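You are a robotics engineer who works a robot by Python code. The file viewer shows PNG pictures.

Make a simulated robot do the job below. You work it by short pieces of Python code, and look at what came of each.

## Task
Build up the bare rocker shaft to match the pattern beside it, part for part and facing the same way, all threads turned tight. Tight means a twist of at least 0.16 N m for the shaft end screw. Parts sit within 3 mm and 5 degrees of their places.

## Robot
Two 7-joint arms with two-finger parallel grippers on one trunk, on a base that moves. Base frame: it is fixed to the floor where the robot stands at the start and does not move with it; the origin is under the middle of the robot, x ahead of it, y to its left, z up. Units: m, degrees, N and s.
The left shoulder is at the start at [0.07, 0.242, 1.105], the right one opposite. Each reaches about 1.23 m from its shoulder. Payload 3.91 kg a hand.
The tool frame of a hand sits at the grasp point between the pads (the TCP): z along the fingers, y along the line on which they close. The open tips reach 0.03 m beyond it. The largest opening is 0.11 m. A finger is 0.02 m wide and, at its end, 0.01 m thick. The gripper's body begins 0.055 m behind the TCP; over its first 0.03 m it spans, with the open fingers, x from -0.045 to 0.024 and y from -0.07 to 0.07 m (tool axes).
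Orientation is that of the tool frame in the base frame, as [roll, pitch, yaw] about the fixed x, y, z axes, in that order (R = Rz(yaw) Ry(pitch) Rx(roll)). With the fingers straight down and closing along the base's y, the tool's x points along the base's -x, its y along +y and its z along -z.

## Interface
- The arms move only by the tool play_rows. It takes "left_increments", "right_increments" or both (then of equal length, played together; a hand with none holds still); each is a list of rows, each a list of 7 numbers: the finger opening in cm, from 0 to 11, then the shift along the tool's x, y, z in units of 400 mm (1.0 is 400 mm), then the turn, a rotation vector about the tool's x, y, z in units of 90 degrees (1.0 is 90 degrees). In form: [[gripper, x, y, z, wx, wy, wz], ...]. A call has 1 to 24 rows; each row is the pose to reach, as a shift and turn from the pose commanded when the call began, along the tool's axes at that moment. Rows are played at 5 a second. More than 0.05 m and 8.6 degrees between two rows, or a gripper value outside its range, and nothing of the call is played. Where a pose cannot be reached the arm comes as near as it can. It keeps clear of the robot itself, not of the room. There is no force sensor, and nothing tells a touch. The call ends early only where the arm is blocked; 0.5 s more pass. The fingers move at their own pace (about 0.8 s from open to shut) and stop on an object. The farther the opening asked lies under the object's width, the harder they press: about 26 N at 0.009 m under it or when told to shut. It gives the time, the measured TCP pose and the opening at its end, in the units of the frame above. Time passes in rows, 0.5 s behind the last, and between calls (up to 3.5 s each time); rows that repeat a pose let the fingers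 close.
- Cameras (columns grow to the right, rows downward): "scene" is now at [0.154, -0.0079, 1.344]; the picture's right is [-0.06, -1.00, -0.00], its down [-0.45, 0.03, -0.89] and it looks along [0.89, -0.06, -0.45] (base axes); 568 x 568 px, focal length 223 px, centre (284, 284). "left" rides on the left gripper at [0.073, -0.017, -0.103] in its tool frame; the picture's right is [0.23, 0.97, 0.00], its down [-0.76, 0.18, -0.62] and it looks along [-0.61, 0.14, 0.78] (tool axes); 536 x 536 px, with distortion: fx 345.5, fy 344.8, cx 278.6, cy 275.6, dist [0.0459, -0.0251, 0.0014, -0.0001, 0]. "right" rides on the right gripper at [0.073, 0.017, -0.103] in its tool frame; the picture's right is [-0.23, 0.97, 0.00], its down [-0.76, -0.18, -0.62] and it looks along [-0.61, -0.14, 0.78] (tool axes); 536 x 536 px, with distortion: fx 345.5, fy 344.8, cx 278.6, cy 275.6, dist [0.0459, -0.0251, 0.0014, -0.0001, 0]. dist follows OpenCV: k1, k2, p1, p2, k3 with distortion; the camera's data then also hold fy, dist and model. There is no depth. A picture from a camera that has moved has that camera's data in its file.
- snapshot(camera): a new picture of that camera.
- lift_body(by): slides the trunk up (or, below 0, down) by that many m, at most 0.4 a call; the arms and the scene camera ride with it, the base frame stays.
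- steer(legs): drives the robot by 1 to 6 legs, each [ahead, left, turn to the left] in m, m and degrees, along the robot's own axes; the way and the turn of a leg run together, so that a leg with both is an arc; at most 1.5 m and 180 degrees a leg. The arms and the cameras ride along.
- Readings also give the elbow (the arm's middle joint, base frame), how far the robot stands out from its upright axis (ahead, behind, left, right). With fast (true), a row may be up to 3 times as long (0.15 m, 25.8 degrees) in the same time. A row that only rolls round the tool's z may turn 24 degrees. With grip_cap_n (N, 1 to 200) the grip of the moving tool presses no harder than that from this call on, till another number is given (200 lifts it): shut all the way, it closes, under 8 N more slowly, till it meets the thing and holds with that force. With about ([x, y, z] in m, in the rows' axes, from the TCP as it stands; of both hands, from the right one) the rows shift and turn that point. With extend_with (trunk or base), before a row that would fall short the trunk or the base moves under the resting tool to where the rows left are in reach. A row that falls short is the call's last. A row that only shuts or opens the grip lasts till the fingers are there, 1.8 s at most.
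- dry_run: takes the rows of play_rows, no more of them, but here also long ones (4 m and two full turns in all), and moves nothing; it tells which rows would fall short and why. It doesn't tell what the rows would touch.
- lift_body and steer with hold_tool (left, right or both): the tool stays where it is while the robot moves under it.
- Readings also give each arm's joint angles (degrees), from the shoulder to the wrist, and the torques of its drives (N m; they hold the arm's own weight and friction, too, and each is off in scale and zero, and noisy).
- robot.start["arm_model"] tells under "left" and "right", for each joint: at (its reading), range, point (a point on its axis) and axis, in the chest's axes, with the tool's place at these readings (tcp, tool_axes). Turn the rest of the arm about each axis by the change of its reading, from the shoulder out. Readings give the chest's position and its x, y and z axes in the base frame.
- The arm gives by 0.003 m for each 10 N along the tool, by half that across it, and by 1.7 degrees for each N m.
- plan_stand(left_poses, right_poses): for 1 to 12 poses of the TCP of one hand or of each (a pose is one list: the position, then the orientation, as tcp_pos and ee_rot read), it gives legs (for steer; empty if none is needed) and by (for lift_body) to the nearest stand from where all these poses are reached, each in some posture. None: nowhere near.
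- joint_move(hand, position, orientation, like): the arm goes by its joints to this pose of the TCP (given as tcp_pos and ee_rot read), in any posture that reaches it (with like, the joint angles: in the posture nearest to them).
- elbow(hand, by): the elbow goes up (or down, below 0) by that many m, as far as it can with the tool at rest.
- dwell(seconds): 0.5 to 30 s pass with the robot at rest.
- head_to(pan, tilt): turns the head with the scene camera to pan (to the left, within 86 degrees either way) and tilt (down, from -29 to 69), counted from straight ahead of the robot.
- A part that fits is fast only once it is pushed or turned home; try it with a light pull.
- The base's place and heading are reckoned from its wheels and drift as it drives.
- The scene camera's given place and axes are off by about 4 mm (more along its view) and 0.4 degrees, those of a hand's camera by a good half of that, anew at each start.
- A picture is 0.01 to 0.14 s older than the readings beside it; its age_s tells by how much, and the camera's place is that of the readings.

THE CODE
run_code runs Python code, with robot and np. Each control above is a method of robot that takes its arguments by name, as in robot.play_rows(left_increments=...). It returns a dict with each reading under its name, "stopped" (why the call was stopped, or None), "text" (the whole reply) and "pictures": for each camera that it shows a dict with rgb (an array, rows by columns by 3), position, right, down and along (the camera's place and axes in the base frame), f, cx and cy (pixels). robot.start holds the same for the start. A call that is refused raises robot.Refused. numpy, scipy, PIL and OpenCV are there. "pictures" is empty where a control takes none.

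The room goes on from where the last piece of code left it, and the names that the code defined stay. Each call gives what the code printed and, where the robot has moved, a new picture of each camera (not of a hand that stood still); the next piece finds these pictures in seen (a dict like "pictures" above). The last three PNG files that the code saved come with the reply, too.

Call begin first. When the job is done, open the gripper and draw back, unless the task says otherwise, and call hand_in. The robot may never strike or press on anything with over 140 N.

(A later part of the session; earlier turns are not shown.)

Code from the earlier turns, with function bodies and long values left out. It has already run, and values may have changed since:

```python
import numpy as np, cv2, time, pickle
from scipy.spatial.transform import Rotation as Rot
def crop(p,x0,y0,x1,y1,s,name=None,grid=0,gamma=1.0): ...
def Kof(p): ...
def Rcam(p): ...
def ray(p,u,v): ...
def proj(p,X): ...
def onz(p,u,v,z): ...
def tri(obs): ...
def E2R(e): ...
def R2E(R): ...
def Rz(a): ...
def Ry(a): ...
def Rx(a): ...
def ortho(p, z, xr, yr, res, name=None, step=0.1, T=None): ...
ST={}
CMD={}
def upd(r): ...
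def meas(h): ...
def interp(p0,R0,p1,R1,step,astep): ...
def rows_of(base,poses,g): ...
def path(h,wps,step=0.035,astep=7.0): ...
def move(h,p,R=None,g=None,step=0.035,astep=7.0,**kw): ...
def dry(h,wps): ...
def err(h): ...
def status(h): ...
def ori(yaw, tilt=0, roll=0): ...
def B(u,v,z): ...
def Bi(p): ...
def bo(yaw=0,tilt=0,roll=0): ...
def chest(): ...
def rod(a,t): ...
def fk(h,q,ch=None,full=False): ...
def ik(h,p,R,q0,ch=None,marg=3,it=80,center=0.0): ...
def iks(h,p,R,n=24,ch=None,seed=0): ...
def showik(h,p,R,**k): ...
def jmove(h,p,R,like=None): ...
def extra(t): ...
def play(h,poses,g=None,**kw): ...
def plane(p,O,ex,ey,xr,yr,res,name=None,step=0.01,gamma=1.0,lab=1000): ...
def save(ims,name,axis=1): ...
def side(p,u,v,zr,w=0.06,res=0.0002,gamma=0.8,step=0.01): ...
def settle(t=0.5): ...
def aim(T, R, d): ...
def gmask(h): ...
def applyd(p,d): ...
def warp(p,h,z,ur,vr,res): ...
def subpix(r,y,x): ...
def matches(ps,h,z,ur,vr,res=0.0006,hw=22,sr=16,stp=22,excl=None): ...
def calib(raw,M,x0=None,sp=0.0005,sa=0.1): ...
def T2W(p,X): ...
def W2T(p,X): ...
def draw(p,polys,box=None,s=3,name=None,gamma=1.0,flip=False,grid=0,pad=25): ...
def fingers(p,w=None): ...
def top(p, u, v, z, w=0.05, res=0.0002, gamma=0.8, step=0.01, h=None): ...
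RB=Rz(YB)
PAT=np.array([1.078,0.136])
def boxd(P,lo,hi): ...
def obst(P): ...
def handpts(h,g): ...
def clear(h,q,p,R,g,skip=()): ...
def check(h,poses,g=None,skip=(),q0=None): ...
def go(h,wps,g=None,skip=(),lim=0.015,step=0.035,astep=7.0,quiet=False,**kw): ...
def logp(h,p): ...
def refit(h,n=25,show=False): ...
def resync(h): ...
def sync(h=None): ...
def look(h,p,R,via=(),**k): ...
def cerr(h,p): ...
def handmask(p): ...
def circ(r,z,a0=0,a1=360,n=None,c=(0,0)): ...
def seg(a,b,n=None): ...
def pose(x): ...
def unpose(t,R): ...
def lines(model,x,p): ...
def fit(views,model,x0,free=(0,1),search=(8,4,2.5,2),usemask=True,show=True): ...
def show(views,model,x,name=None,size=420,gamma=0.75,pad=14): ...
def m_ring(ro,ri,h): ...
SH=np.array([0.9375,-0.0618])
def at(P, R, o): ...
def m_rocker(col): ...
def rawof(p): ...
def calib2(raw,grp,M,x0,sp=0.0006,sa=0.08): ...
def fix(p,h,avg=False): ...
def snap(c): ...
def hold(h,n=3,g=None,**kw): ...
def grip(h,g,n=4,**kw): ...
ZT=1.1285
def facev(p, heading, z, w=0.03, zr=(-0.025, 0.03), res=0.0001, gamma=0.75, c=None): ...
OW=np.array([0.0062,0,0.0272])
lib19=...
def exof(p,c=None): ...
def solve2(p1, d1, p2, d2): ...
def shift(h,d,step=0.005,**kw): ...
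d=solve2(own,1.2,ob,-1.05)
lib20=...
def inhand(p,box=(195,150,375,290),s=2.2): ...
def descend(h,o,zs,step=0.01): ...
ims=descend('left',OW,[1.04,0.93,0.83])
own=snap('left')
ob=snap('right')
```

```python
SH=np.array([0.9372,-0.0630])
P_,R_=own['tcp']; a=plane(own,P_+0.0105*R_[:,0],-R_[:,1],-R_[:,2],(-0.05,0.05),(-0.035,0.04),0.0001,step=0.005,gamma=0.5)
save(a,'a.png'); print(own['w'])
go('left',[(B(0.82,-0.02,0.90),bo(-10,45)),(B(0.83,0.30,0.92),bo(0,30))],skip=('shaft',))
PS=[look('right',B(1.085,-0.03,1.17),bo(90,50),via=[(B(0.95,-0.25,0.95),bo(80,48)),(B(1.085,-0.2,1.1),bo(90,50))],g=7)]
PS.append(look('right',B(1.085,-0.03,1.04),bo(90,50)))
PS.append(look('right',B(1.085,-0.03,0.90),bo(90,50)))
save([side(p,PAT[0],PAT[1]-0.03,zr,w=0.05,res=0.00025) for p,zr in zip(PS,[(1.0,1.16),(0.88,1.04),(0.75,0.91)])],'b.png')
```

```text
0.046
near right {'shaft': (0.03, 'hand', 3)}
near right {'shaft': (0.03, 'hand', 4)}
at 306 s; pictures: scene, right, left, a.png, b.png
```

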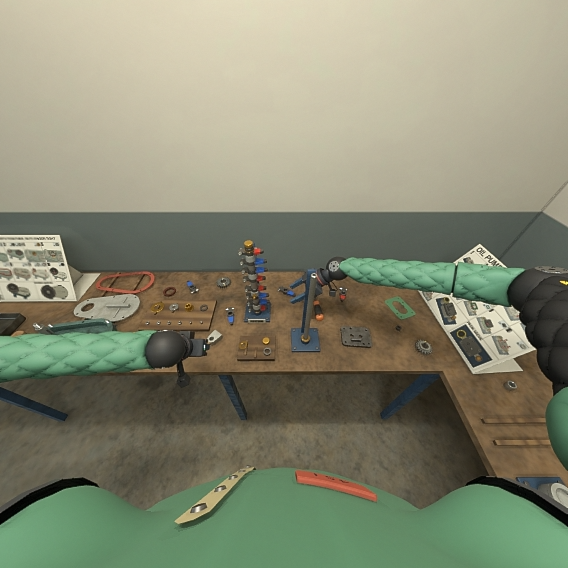

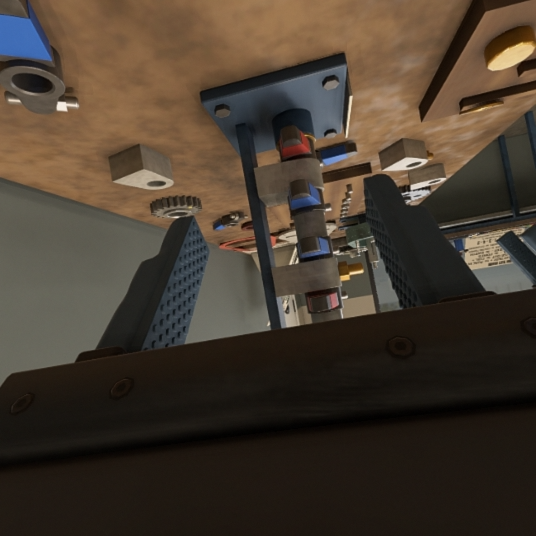

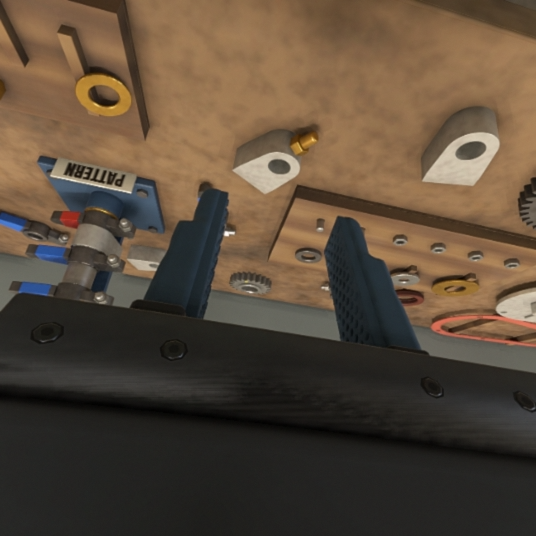

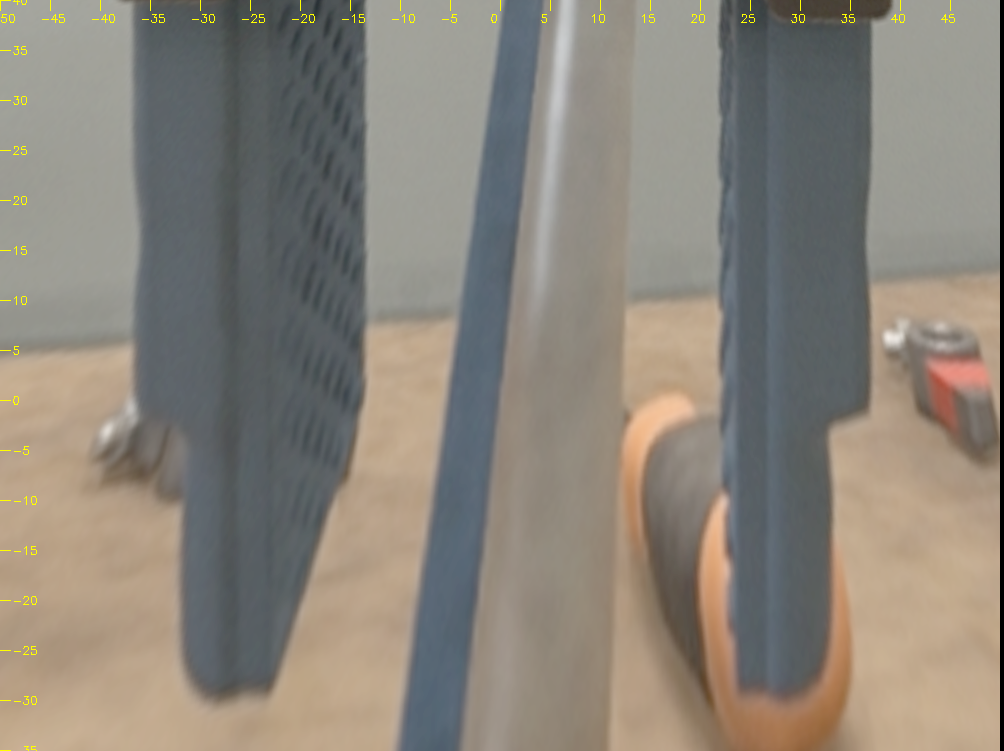

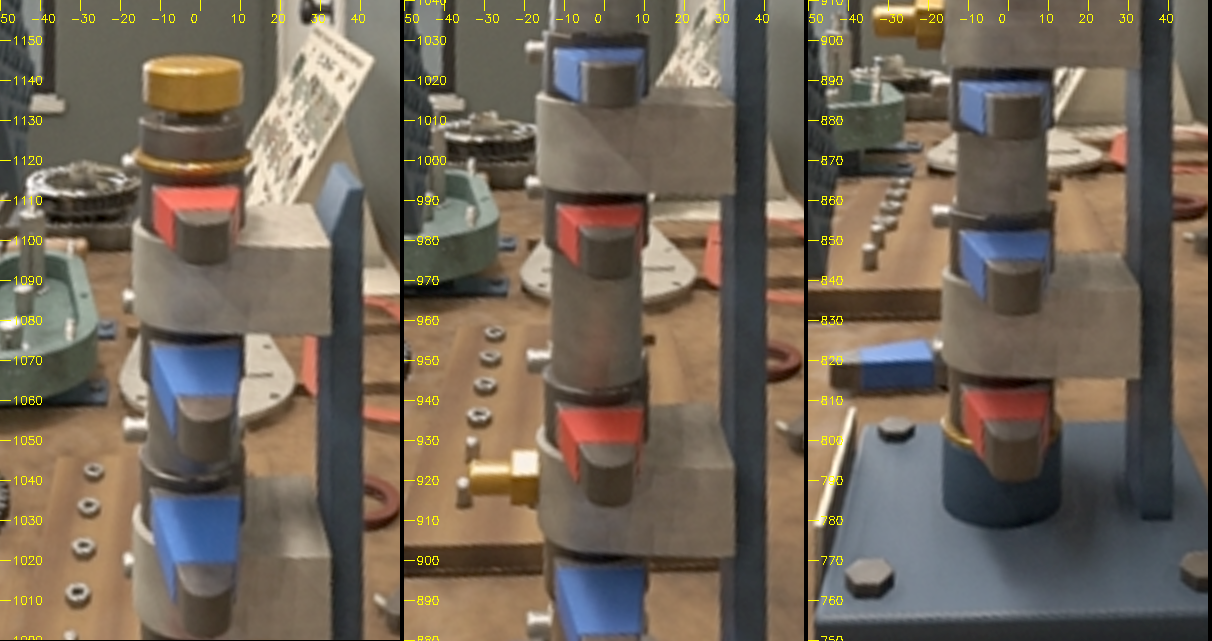

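```python
def m_arm(col):
    base=m_rocker(col)
    def m(cam):
        L=base(cam)[2:7]; a=np.degrees(np.arctan2(cam[1],cam[0]))
        for s in(1,-1):
            c=0.0148*np.array([np.cos(np.radians(a+s*86)),np.sin(np.radians(a+s*86))]); L.append(seg([*c,0.002],[*c,0.016]))
        return L
    return m
ims=[]
for p,col,z in [(PS[0],'red',1.097),(PS[0],'blue',1.054),(PS[1],'red',0.972),(PS[2],'blue',0.834),(PS[2],'red',0.791)]:
    x=fit([p],m_arm(col),[1.0765,0.135,z,-90,0,0],free=(0,2,3),search=(5,3,2)); ims+=show([p],m_arm(col),x,size=250)
save(ims,'a.png')
lib21=r'''
OR=np.array([0.0,0,0.0])
def ofs(hgt,fwd=0.0):
    # tool point (45 deg tilt) that is hgt above the fingertips' low corner and fwd ahead of it
    c=np.sqrt(0.5); return np.array([0.0105-c*hgt-c*fwd,0,0.030-c*hgt+c*fwd])
'''
open('lib.py','a').write(lib21); exec(lib21)
ra=look('right',B(1.175,-0.262,0.84),bo(-16,-5),via=[(B(1.09,-0.22,0.95),bo(80,45)),(B(1.14,-0.27,0.9),bo(20,15))],g=8)
ra2=look('right',B(1.195,-0.275,0.835),bo(30,-8))
xr=fit([ra,ra2],m_rocker('red'),[1.1875,-0.2615,0.76,164,0,0],free=(0,1,3)); fit([ra,ra2],m_rocker('red'),xr,free=(0,1,2,3))
show([ra,ra2],m_rocker('red'),xr,'b.png')
```

```text
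fit [1077.   135.  1094.6  -87.6    0.     0. ] res px 0.33 n 76
fit [1076.7  135.  1053.3  -87.6    0.     0. ] res px 0.48 n 89
fit [1076.8  135.   974.1  -82.9    0.     0. ] res px 0.46 n 76
fit [1077.4  135.   834.   -87.6    0.     0. ] res px 0.36 n 89
fit [1077.2  135.   792.8  -87.2    0.     0. ] res px 0.21 n 76
near right {'shaft': (0.031, 'hand', 0)}
fit [1186.2 -260.6  760.   163.9    0.     0. ] res px 0.32 n 326
fit [1187.9 -261.   756.3  163.3    0.     0. ] res px 0.56 n 326
at 314 s; pictures: scene, right, a.png, b.png
```

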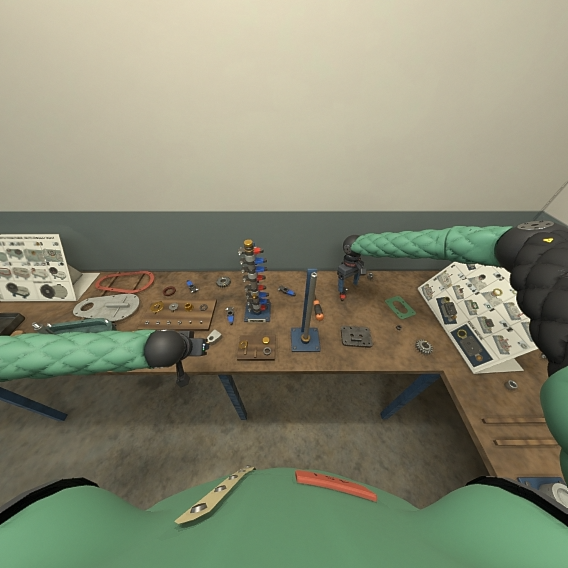

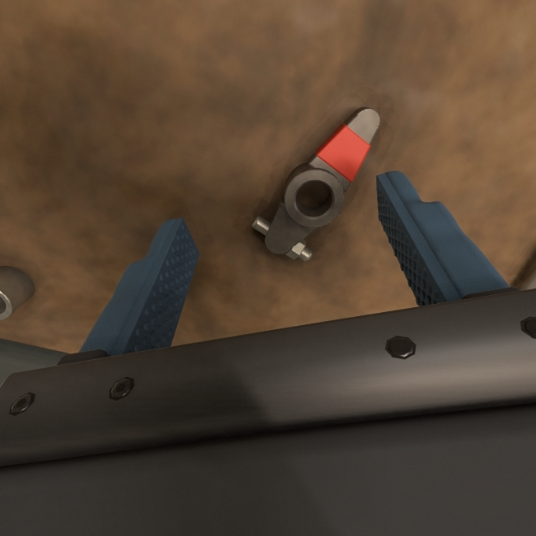

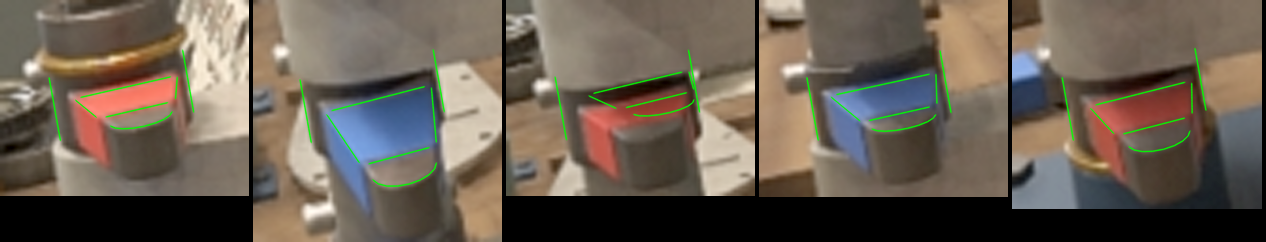

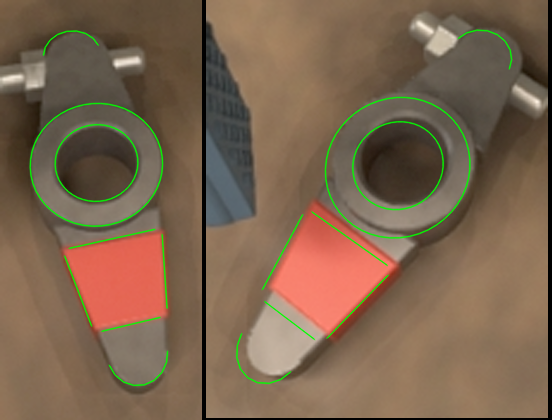

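```python
lib22=r'''
def rel(p,x):
    # part pose in the tool frame
    t,R=pose(x); return W2T(p,t),p['tcp'][1].T@R
def absx(tcp,r): return unpose(tcp[0]+tcp[1]@r[0],tcp[1]@r[1])
def fit_tool(p,model,x0,dofs,search=(5,3,2),quiet=False):
    # dofs out of 'l'(lateral) 'z' 'f'(forward) 'y'(yaw) 'p'(pitch): fit in a frame turned to the hand's heading
    global RB
    ey=p['tcp'][1][:,1]; hd=np.degrees(np.arctan2(ey[1],ey[0]))-90; t,R=pose(x0); RB0=RB
    try:
        RB=Rz(hd); y=unpose(t,R); y=fit([p],model,y,free=[{'f':0,'l':1,'z':2,'y':3,'r':4,'p':5}[k] for k in dofs],search=search,show=False); t,R=pose(y)
    finally: RB=RB0
    return unpose(t,R)
def report(p,x,o=None):
    t,R=rel(p,x); c=np.sqrt(0.5); d=t-np.array([0.0105,0,0.030]); M=np.array([[-c,0,c],[0,1,0],[-c,0,-c]])
    e=Rot.from_matrix(M@R).as_euler('ZYX',degrees=True)
    print('in hand: fwd %.1f left %.1f base above corner %.1f | yaw %.1f pitch %.1f roll %.1f'%(*(M@d*1000),*e)); return M@d,e
def approach(h,x,hd,model,g,gap=0.002,fwd=0.0,via=(),skip=(),dofs='lzy',up=0.03):
    R=bo(hd,45); o=ofs(-gap,fwd); P=B(*x[:3])
    go(h,list(via)+[(at(P+[0,0,up+0.01],R,o),R)],g=g,skip=skip); settle(0.5); p=snap(h); logp(h,p); refit(h)
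    move(h,at(P+[0,0,0.008],R,o),R,step=0.01); settle(0.5); p=snap(h)
    y=fit_tool(p,model,x,dofs); d,e=report(p,y)
    lat=np.clip(d[1],-0.004,0.004)
    move(h,at(P,R,o)+R[:,1]*lat,R,step=0.004); settle(0.5); p=snap(h); print('err',cerr(h,p))
    y=fit_tool(p,model,y,dofs); report(p,y); return p,y
def close_lift(h,p0,y,model,dofs='lzy',up=0.04,cap=200):
    w=grip(h,0,5,grip_cap_n=cap); p1=snap(h); r=rel(p0,y)
    shift(h,[0,0,up],step=0.01); settle(0.5); p=snap(h)
    r=(r[0]*[1,0,1],r[1]); y=fit_tool(p,model,absx(p['tcp'],r),dofs); report(p,y); print('width',w,ST[h+'_grip_width'])
    return p,y,[inhand(p0),inhand(p1)]
'''
open('lib.py','a').write(lib22); exec(lib22)
MR=m_rocker('red'); MB=m_rocker('blue')
xr=np.array([1.1872,-0.261,0.76,163.9,0,0])
p0,y=approach('right',xr,163.9-180,MR,4.4)
save([inhand(p0)]+show([p0],MR,y),'a.png')
```

```text
in hand: fwd -1.6 left 0.8 base above corner -11.3 | yaw 179.6 pitch -0.1 roll 0.1
err (array([0.6, 0.1, 0.3]), array([ 0.03, -0.09,  0.22]))
in hand: fwd -0.6 left -0.4 base above corner -3.2 | yaw 179.6 pitch -0.1 roll 0.1
at 321 s; pictures: scene, right, a.png
```

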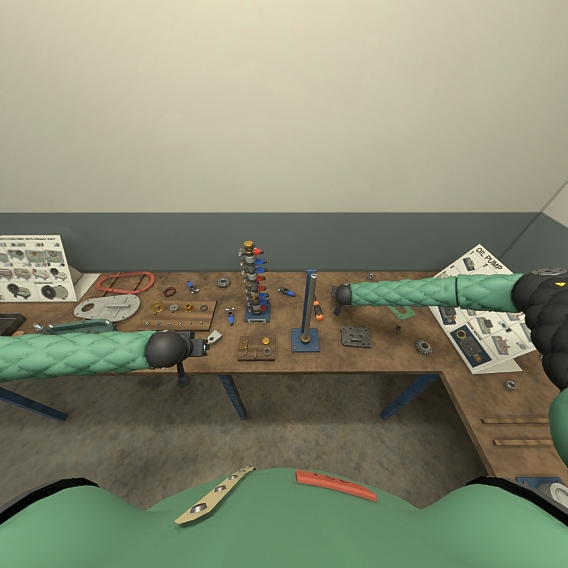

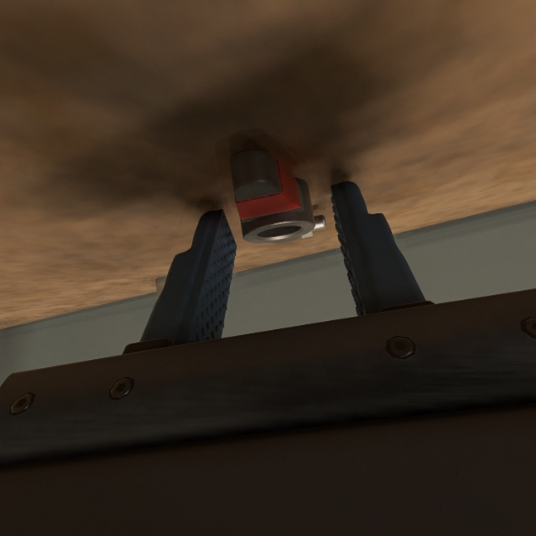

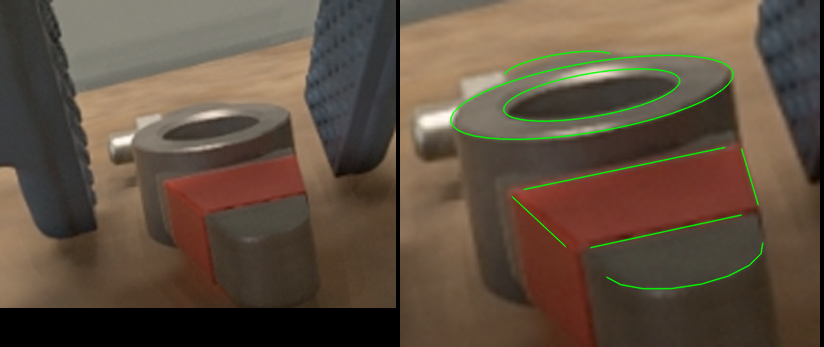

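```python
p,y,ims=close_lift('right',p0,y,MR); save(ims+show([p],MR,y,size=330),'a.png'); HR=rel(p,y)
lib23=r'''
def tcp_for(r,x):
    t,R=pose(x); Rt=R@r[1].T; return t-Rt@r[0],Rt
'''
open('lib.py','a').write(lib23); exec(lib23)
YR=-90.0
P_,R_=tcp_for(HR,[SH[0],SH[1],ZT+0.03,YR,0,0]); print(R2E(RB.T@R_))
go('right',[(B(1.08,-0.25,0.95),bo(10,45)),(B(0.96,-0.19,1.17),bo(80,45)),(P_,R_)])
ob=look('left',B(0.815,-0.055,1.165),bo(-5,52),via=[(B(0.83,-0.05,0.92),bo(-5,45))]); status('left')
move('right',*tcp_for(HR,[SH[0],SH[1],ZT+0.006,YR,0,0]),step=0.01); settle(); own=snap('right'); ob=snap('left'); logp('right',own); print(cerr('right',own)); status('right')
save([facev(own,0,ZT,w=0.025,zr=(-0.02,0.035)),facev(ob,0,ZT,w=0.05,zr=(-0.02,0.035))],'b.png')
```

```text
in hand: fwd -0.6 left 0.5 base above corner -2.9 | yaw -179.2 pitch -0.1 roll 0.1
width 0.0295 0.0295
[179.9259  45.078  -90.8245]
near right {'shaft': (0.028, 'hand', 17)}
left tcp [0.8109 0.1132 1.1662] [179.8, 51.8, -173.8] w 0.046 err mm [1.6 0.3 1. ] deg [ 0.12  0.19 -0.44] 
  q [80.6, 16.5, -93.5, 142.7, 30.3, -116.4, 107.3] elbow [0.8227, 0.5633, 1.2641]
(array([-1.9, -0.9, -0.2]), array([-0.05,  0.19, -0.16]))
right tcp [0.9317 0.1164 1.1657] [179.7, 45.0, -79.3] w 0.0295 err mm [-1.6 -0.7 -0.3] deg [-0.11  0.14 -0.12] 
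  q [105.8, 56.3, -114.3, 127.7, 114.3, -35.2, -34.6] elbow [0.8333, -0.4886, 1.4316]
at 336 s; pictures: scene, right, left, a.png, b.png
```

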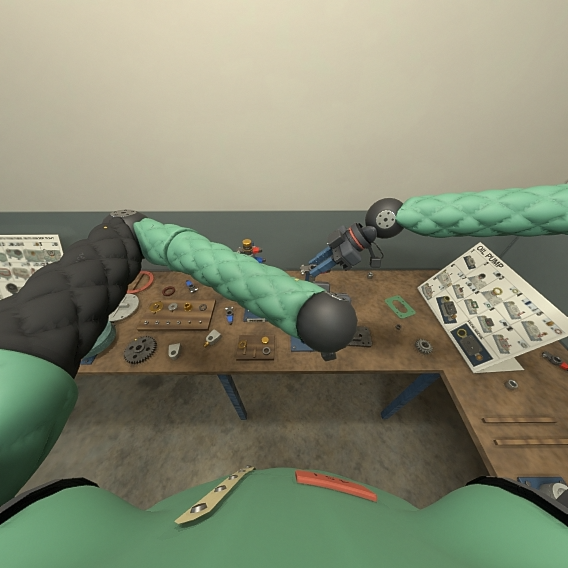

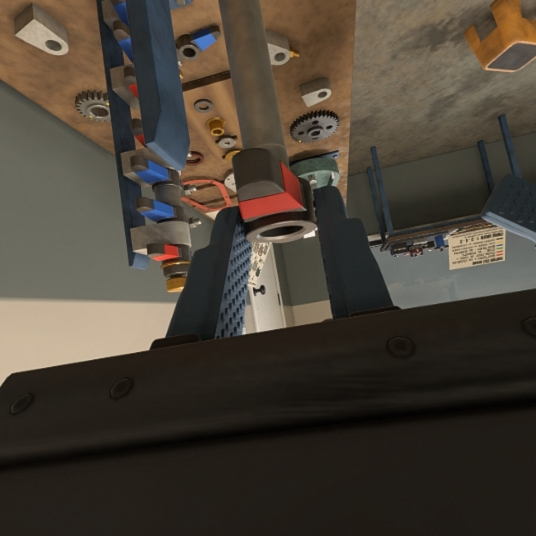

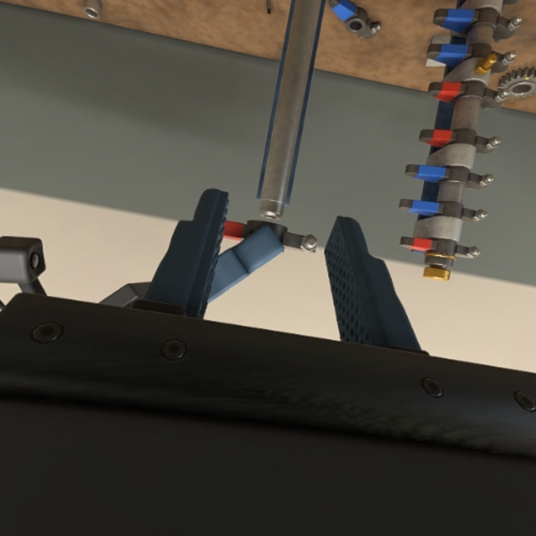

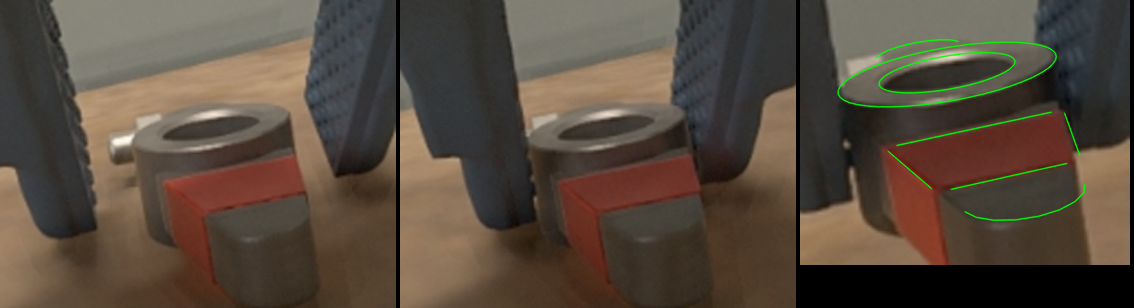

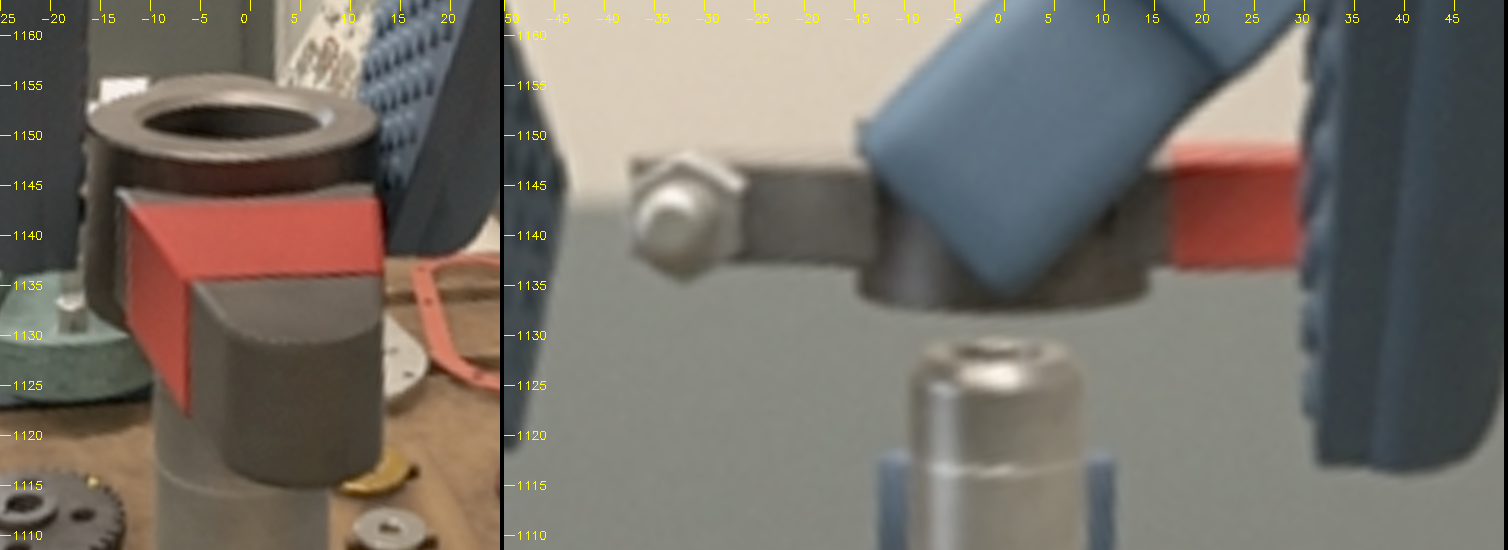

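```python
d=solve2(own,0.95,ob,-0.7); print(Bi(d)*1000)
grip('left',7,1)
shift('right',d+[0,0,-0.003]); shift('right',[0,0,-0.028],step=0.002); settle(); own=snap('right'); ob=snap('left'); print(cerr('right',own),ST['right_grip_width'])
save([facev(own,0,ZT-0.015,w=0.025,zr=(-0.02,0.035)),facev(ob,0,ZT-0.015,w=0.05,zr=(-0.02,0.035))],'b.png')
y=fit_tool(own,MR,absx(own['tcp'],HR),'lzy'); report(own,y)
```

```text
[1.0607 0.6952 0.    ]
(array([-0.8, -1.3, -0.6]), array([-0.12,  0.27, -0.05])) 0.0295
in hand: fwd -0.6 left 0.9 base above corner -3.0 | yaw -179.2 pitch -0.1 roll 0.1
at 340 s; pictures: scene, right, left, b.png
```

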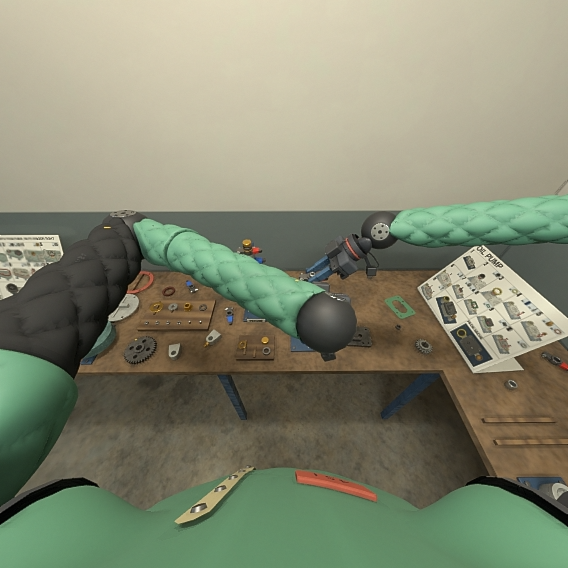

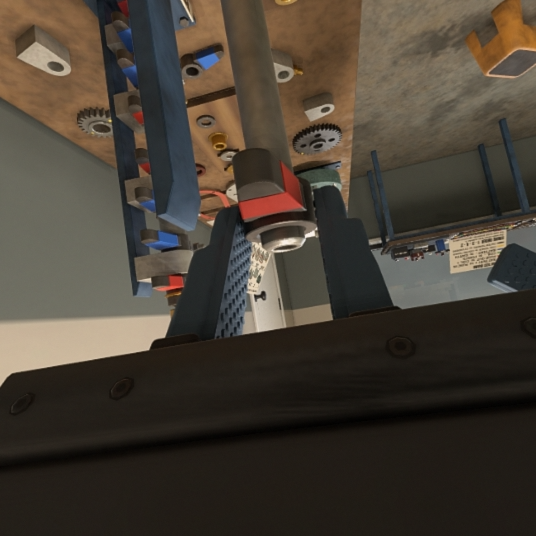

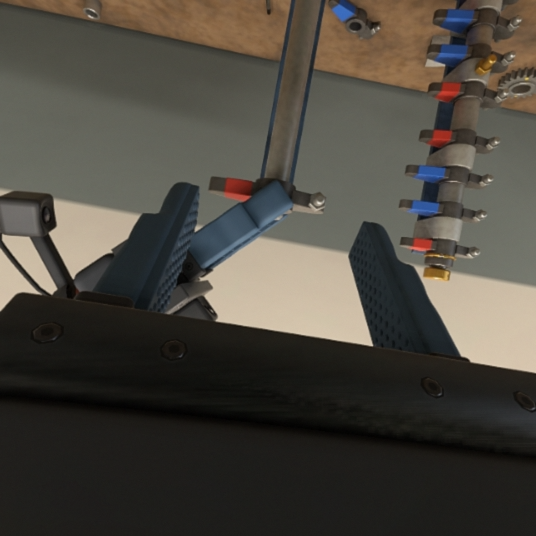

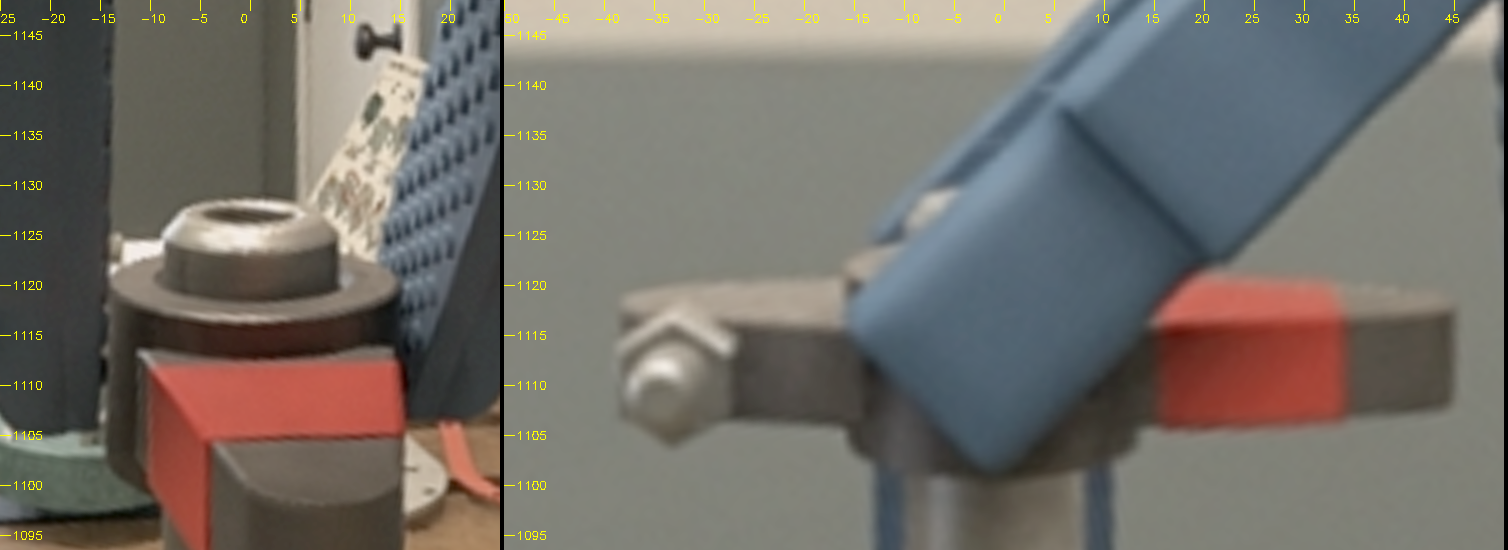

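```python
ims=descend('right',HR[0],[1.0,0.9,0.80]); save(ims,'a.png')
pt=look('left',B(1.10,0.15,1.215),bo(0,-12),via=[(B(0.88,-0.05,1.24),bo(-5,30)),(B(1.0,0.08,1.23),bo(0,5))],g=11); status('left')
save([top(pt,1.077,0.135,1.1095,0.06,0.00015)],'b.png')
```

```text
z 1.0 (array([-1.3, -0.4, -0.2]), array([-0.06, -0.04,  0.05])) 0.0295
z 0.9 (array([-2.1, -1.4,  0.5]), array([-0.05,  0.02,  0.  ])) 0.0295
z 0.8 (array([-1.2, -1.1, -1. ]), array([-0.  ,  0.24,  0.1 ])) 0.0295
near left {'pattern': (0.035, 'hand', 13)}
left tcp [1.0477 0.3716 1.2138] [-179.8, -12.0, -168.1] w 0.1099 err mm [ 1.5 -0.1 -1.1] deg [-0.19 -0.05  0.14] 
  q [87.8, 37.3, -81.1, 98.2, 99.6, -102.9, 62.6] elbow [0.7153, 0.7285, 1.341]
at 352 s; pictures: scene, right, left, a.png, b.png
```

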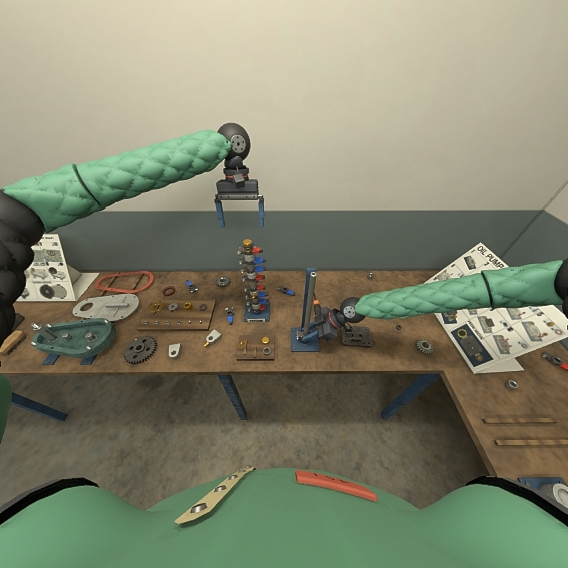

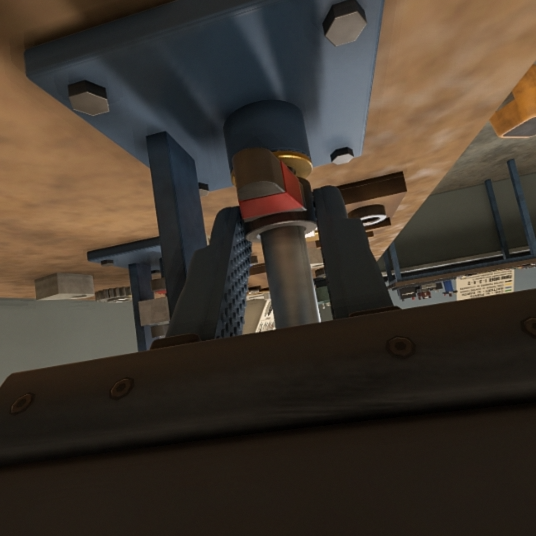

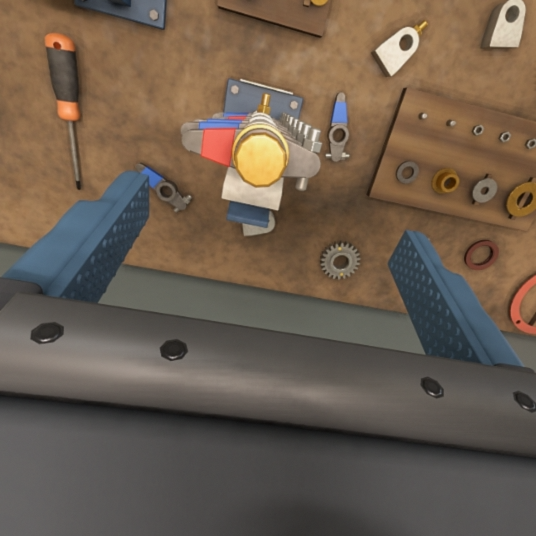

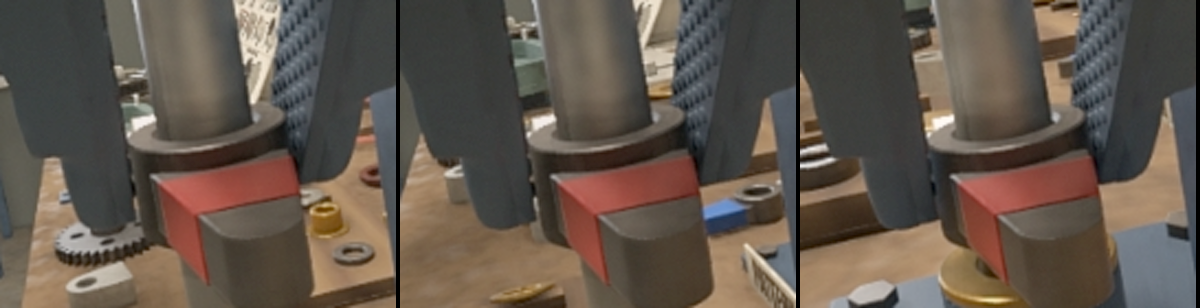

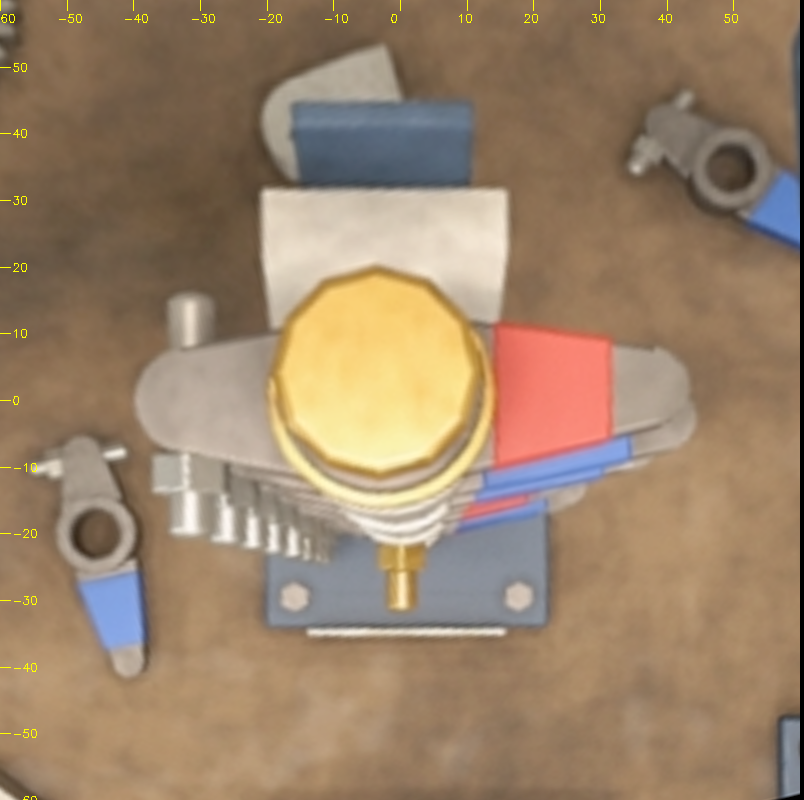

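```python
mm=lambda cam: MR(cam)[2:]
x=fit([pt],mm,[1.0775,0.1375,1.0947,-88,0,0],free=(0,1,3),search=(4,2.5,2)); show([pt],mm,x,'a.png',size=600)
YR=-88.0
lib24=r'''
def turn_about(h,P,deg,astep=2.0):
    p,R=CMD[h]; n=max(1,int(np.ceil(abs(deg)/astep))); return play(h,[(P+Rz(deg*i/n)@(p-P),Rz(deg*i/n)@R) for i in range(1,n+1)])
'''
open('lib.py','a').write(lib24); exec(lib24)
own=snap('right'); y=fit_tool(own,MR,absx(own['tcp'],HR),'lzy'); print(y)
turn_about('right',CMD['right'][0]+CMD['right'][1]@HR[0],YR-y[3])
shift('right',[0,0,-0.0085],step=0.003); settle(); own=snap('right'); y=fit_tool(own,MR,absx(own['tcp'],HR),'lzy'); print(y,cerr('right',own))
save([inhand(own,(180,100,380,290),3)],'b.png')
```

```text
fit [1077.7  137.7 1094.7  -88.7    0.     0. ] res px 0.26 n 65
[  0.9367  -0.0638   0.7971 -89.9352  -0.2199   0.113 ]
[  0.9357  -0.063    0.7913 -87.0087   0.2061   0.0146] (array([-1.9, -0.8, -0.2]), array([0.21, 0.01, 0.18]))
at 354 s; pictures: scene, right, a.png, b.png
```

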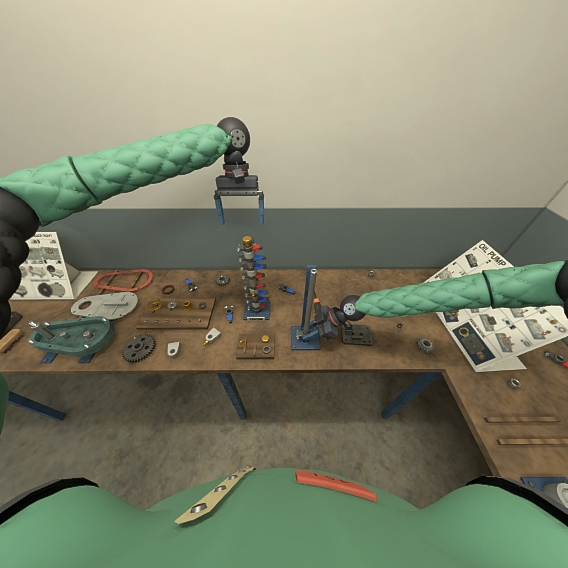

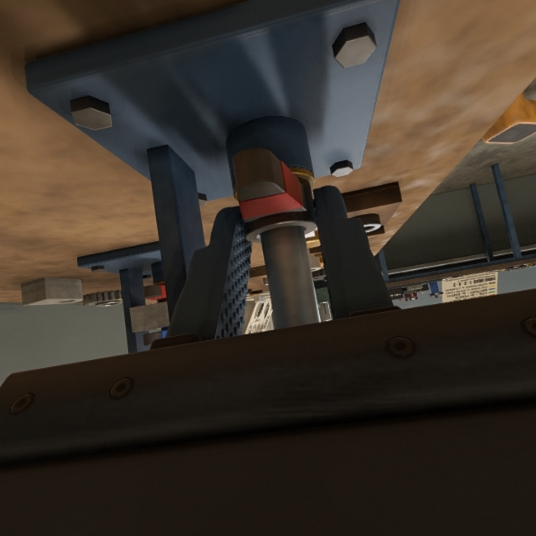

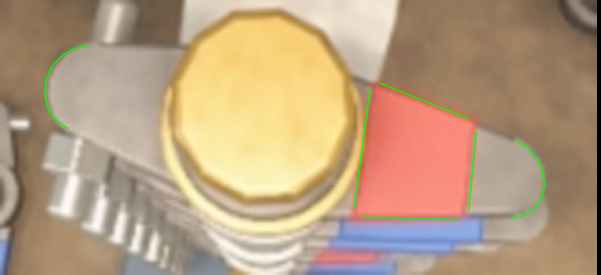

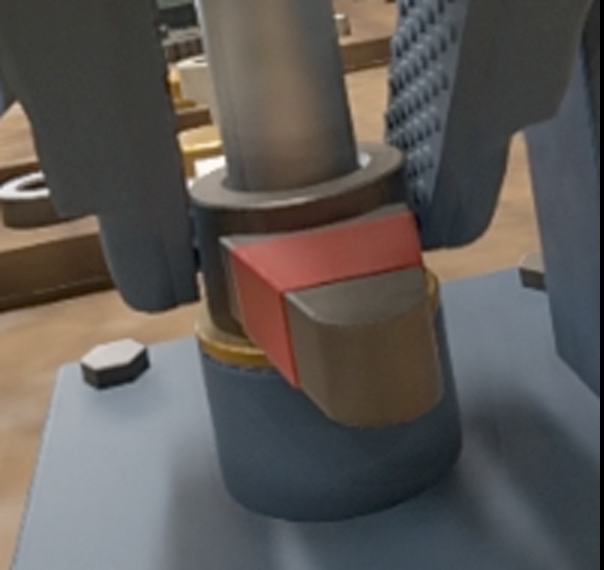

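```python
lib25=r'''
def release(h,g,back=0.05):
    grip(h,g,3,grip_cap_n=200); p=snap(h)
    shift(h,-back*CMD[h][1][:,2],step=0.01); settle(0.5); return p,snap(h)
'''
open('lib.py','a').write(lib25); exec(lib25)
p1,p2=release('right',3.8)
y1=fit_tool(p1,MR,y,'lzy'); y2=fit_tool(p2,MR,y,'lzy'); print(y1,y2,cerr('right',p1),cerr('right',p2))
save([inhand(p1,(180,100,380,290),2.4)]+show([p2],MR,y2),'a.png')
# pedestal A
lib26=r'''
PH=0.025
def m_ped(oil=False):
    def m(cam):
        r=0.0166; out=[circ(0.0092,PH),circ(r,PH,*( (95,150) if oil else (95,265)))]
        if oil: out.append(circ(r,PH,150,265))
        c=[[-0.0014,r,PH],[0.0285,0.019,PH],[0.0352,0.019,PH],[0.0352,-0.019,PH],[0.0285,-0.019,PH],[-0.0014,-r,PH]]
        out+=[seg(c[i],c[i+1])[1:-1] for i in(0,2,4)]
        a=np.degrees(np.arctan2(cam[1],cam[0]))%360; el=np.degrees(np.arctan2(cam[2]-PH,np.hypot(cam[0],cam[1])))
        if el<45 and abs(a-180)<40: out.append(circ(r,0,a-60,a+60))
        return out
    return m
'''
open('lib.py','a').write(lib26); exec(lib26); MP=m_ped(); MO=m_ped(True)
go('right',[(B(0.93,-0.20,0.95),bo(90,45))],skip=('shaft',))
pa=look('left',B(0.885,0.43,0.85),bo(10,-8),via=[(B(1.02,0.33,1.22),bo(0,0)),(B(0.9,0.43,1.0),bo(5,-5))],g=9)
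pa2=look('left',B(0.885,0.44,0.85),bo(-40,-8))
xp=fit([pa,pa2],MP,[0.882,0.432,0.76,11,0,0],free=(0,1,3)); fit([pa,pa2],MP,xp,free=(0,1,2,3)); show([pa,pa2],MP,xp,'b.png',size=500)
```

```text
[  0.937   -0.063    0.7914 -87.5637   0.2061   0.0146] [  0.936   -0.063    0.793  -88.3309   0.2061   0.0146] (array([  0. ,  35.8, -36.4]), array([0.28, 0.14, 0.18])) (array([-1.4,  1.2,  1.3]), array([0.24, 0.16, 0.24]))
near left {'pattern': (0.035, 'hand', 0)}
fit [878.  431.5 760.   12.4   0.    0. ] res px 0.27 n 282
fit [878.9 432.4 757.   11.8   0.    0. ] res px 0.39 n 282
at 366 s; pictures: scene, right, left, a.png, b.png
```

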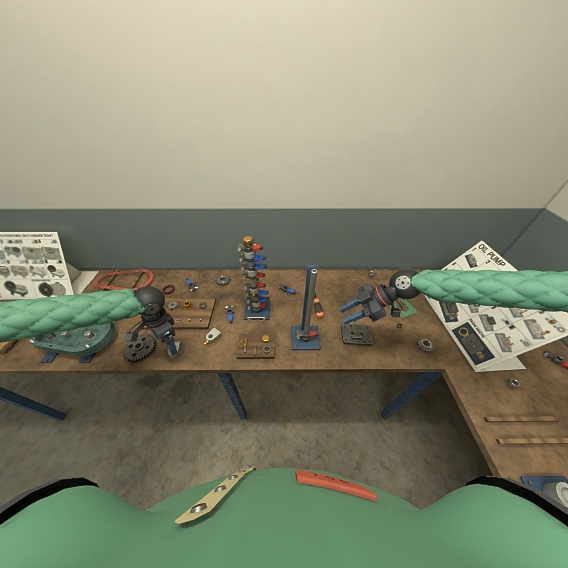

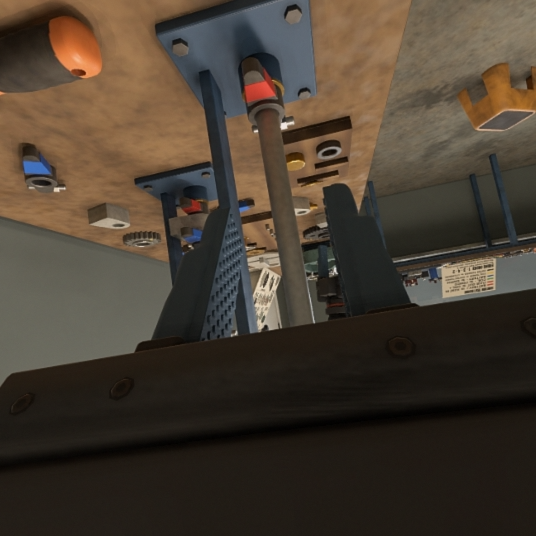

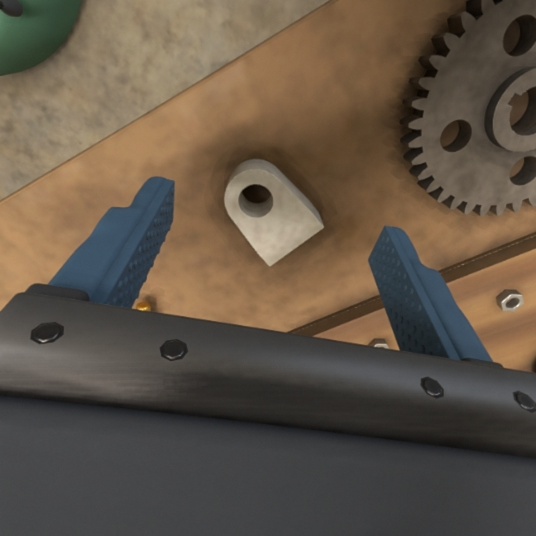

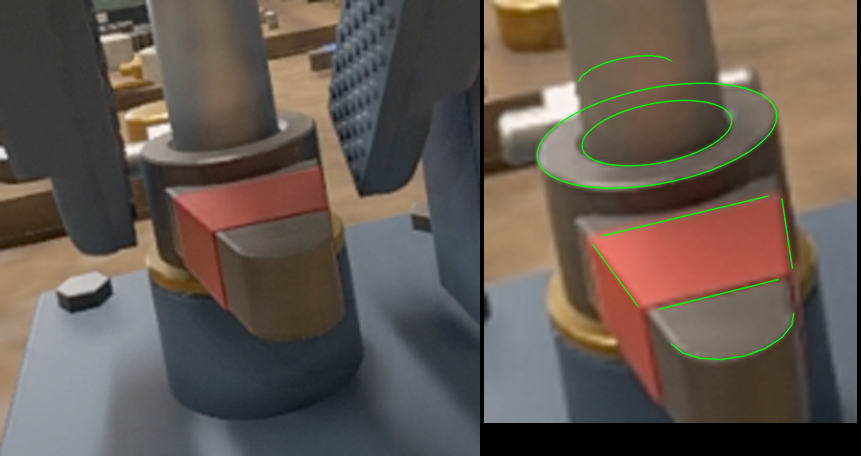

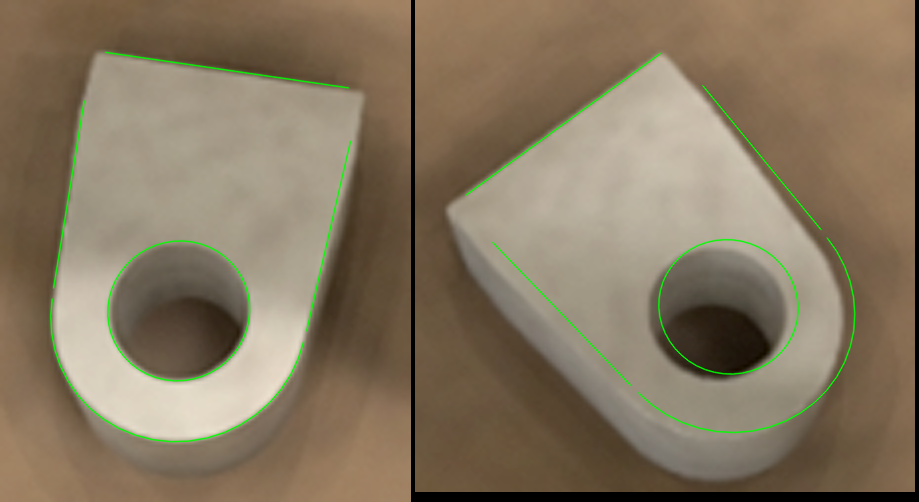

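```python
lib27=r'''
def fitm(views,model,x0,free=(0,1,3),**k):
    xs=np.array([fit([p],model,x0,free=free,**k) for p in views]); return xs.mean(0)
'''
open('lib.py','a').write(lib27); exec(lib27)
xp=fitm([pa,pa2],MP,xp)
p0,y=approach('left',xp,xp[3],MP,5.2,via=[(B(0.875,0.43,0.87),bo(0,15))],dofs='lz',up=0.035)
save([inhand(p0)]+show([p0],MP,y),'a.png')
```

```text
fit [877.9 431.4 760.   11.8   0.    0. ] res px 0.27 n 141
fit [877.8 433.4 760.   12.1   0.    0. ] res px 0.25 n 141
in hand: fwd -0.9 left -1.0 base above corner -12.5 | yaw 0.0 pitch -0.1 roll 0.1
err (array([2.3, 0.7, 0.3]), array([-0.16,  0.02, -0.01]))
in hand: fwd -2.3 left 0.0 base above corner -4.7 | yaw 0.0 pitch -0.0 roll 0.2
at 373 s; pictures: scene, left, a.png
```

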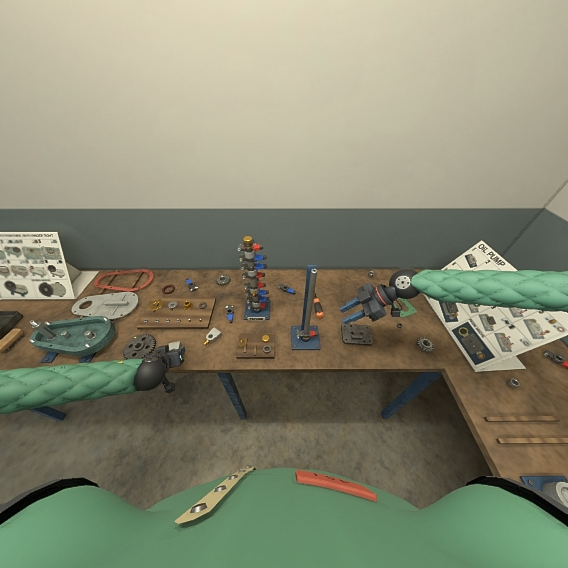

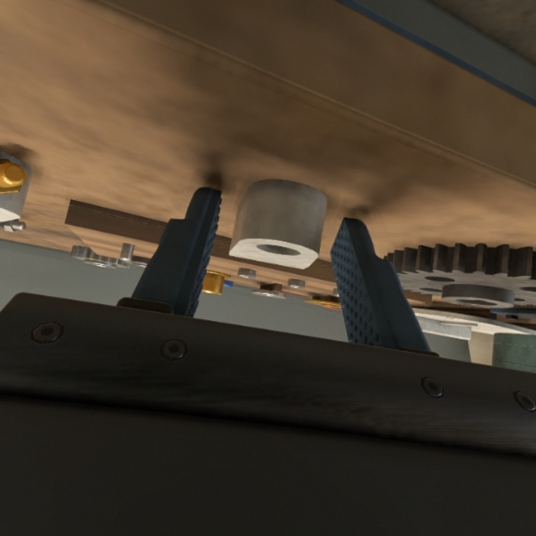

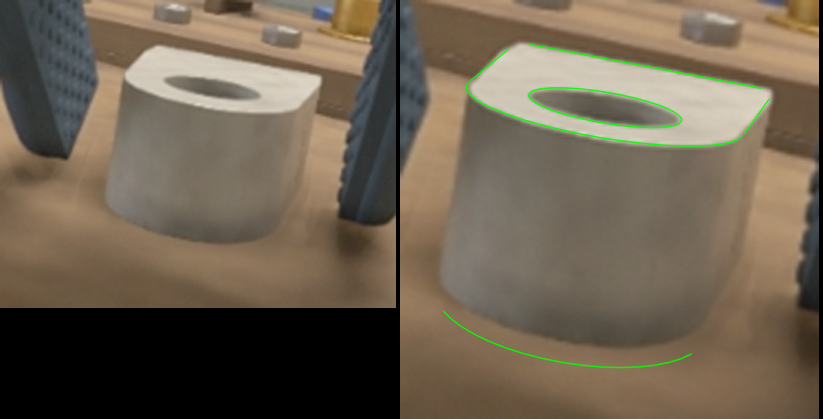

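```python
PH=0.024
y=fit_tool(p0,MP,y+[0,0,0.001,0,0,0],'flz'); report(p0,y)
p,y,ims=close_lift('left',p0,y,MP,dofs='flzy'); y2=fit_tool(p,MP,y,'flzyp'); report(p,y2)
save(ims+[inhand(p)],'a.png'); show([p],MP,y,'b.png')
```

```text
in hand: fwd -0.9 left 0.2 base above corner -4.0 | yaw 0.0 pitch -0.0 roll 0.2
in hand: fwd 2.9 left 0.1 base above corner -4.4 | yaw 2.9 pitch -0.1 roll 0.1
width 0.0361 0.0361
in hand: fwd 3.9 left 0.2 base above corner -4.6 | yaw 2.7 pitch -0.7 roll 0.1
at 376 s; pictures: scene, left, a.png, b.png
```

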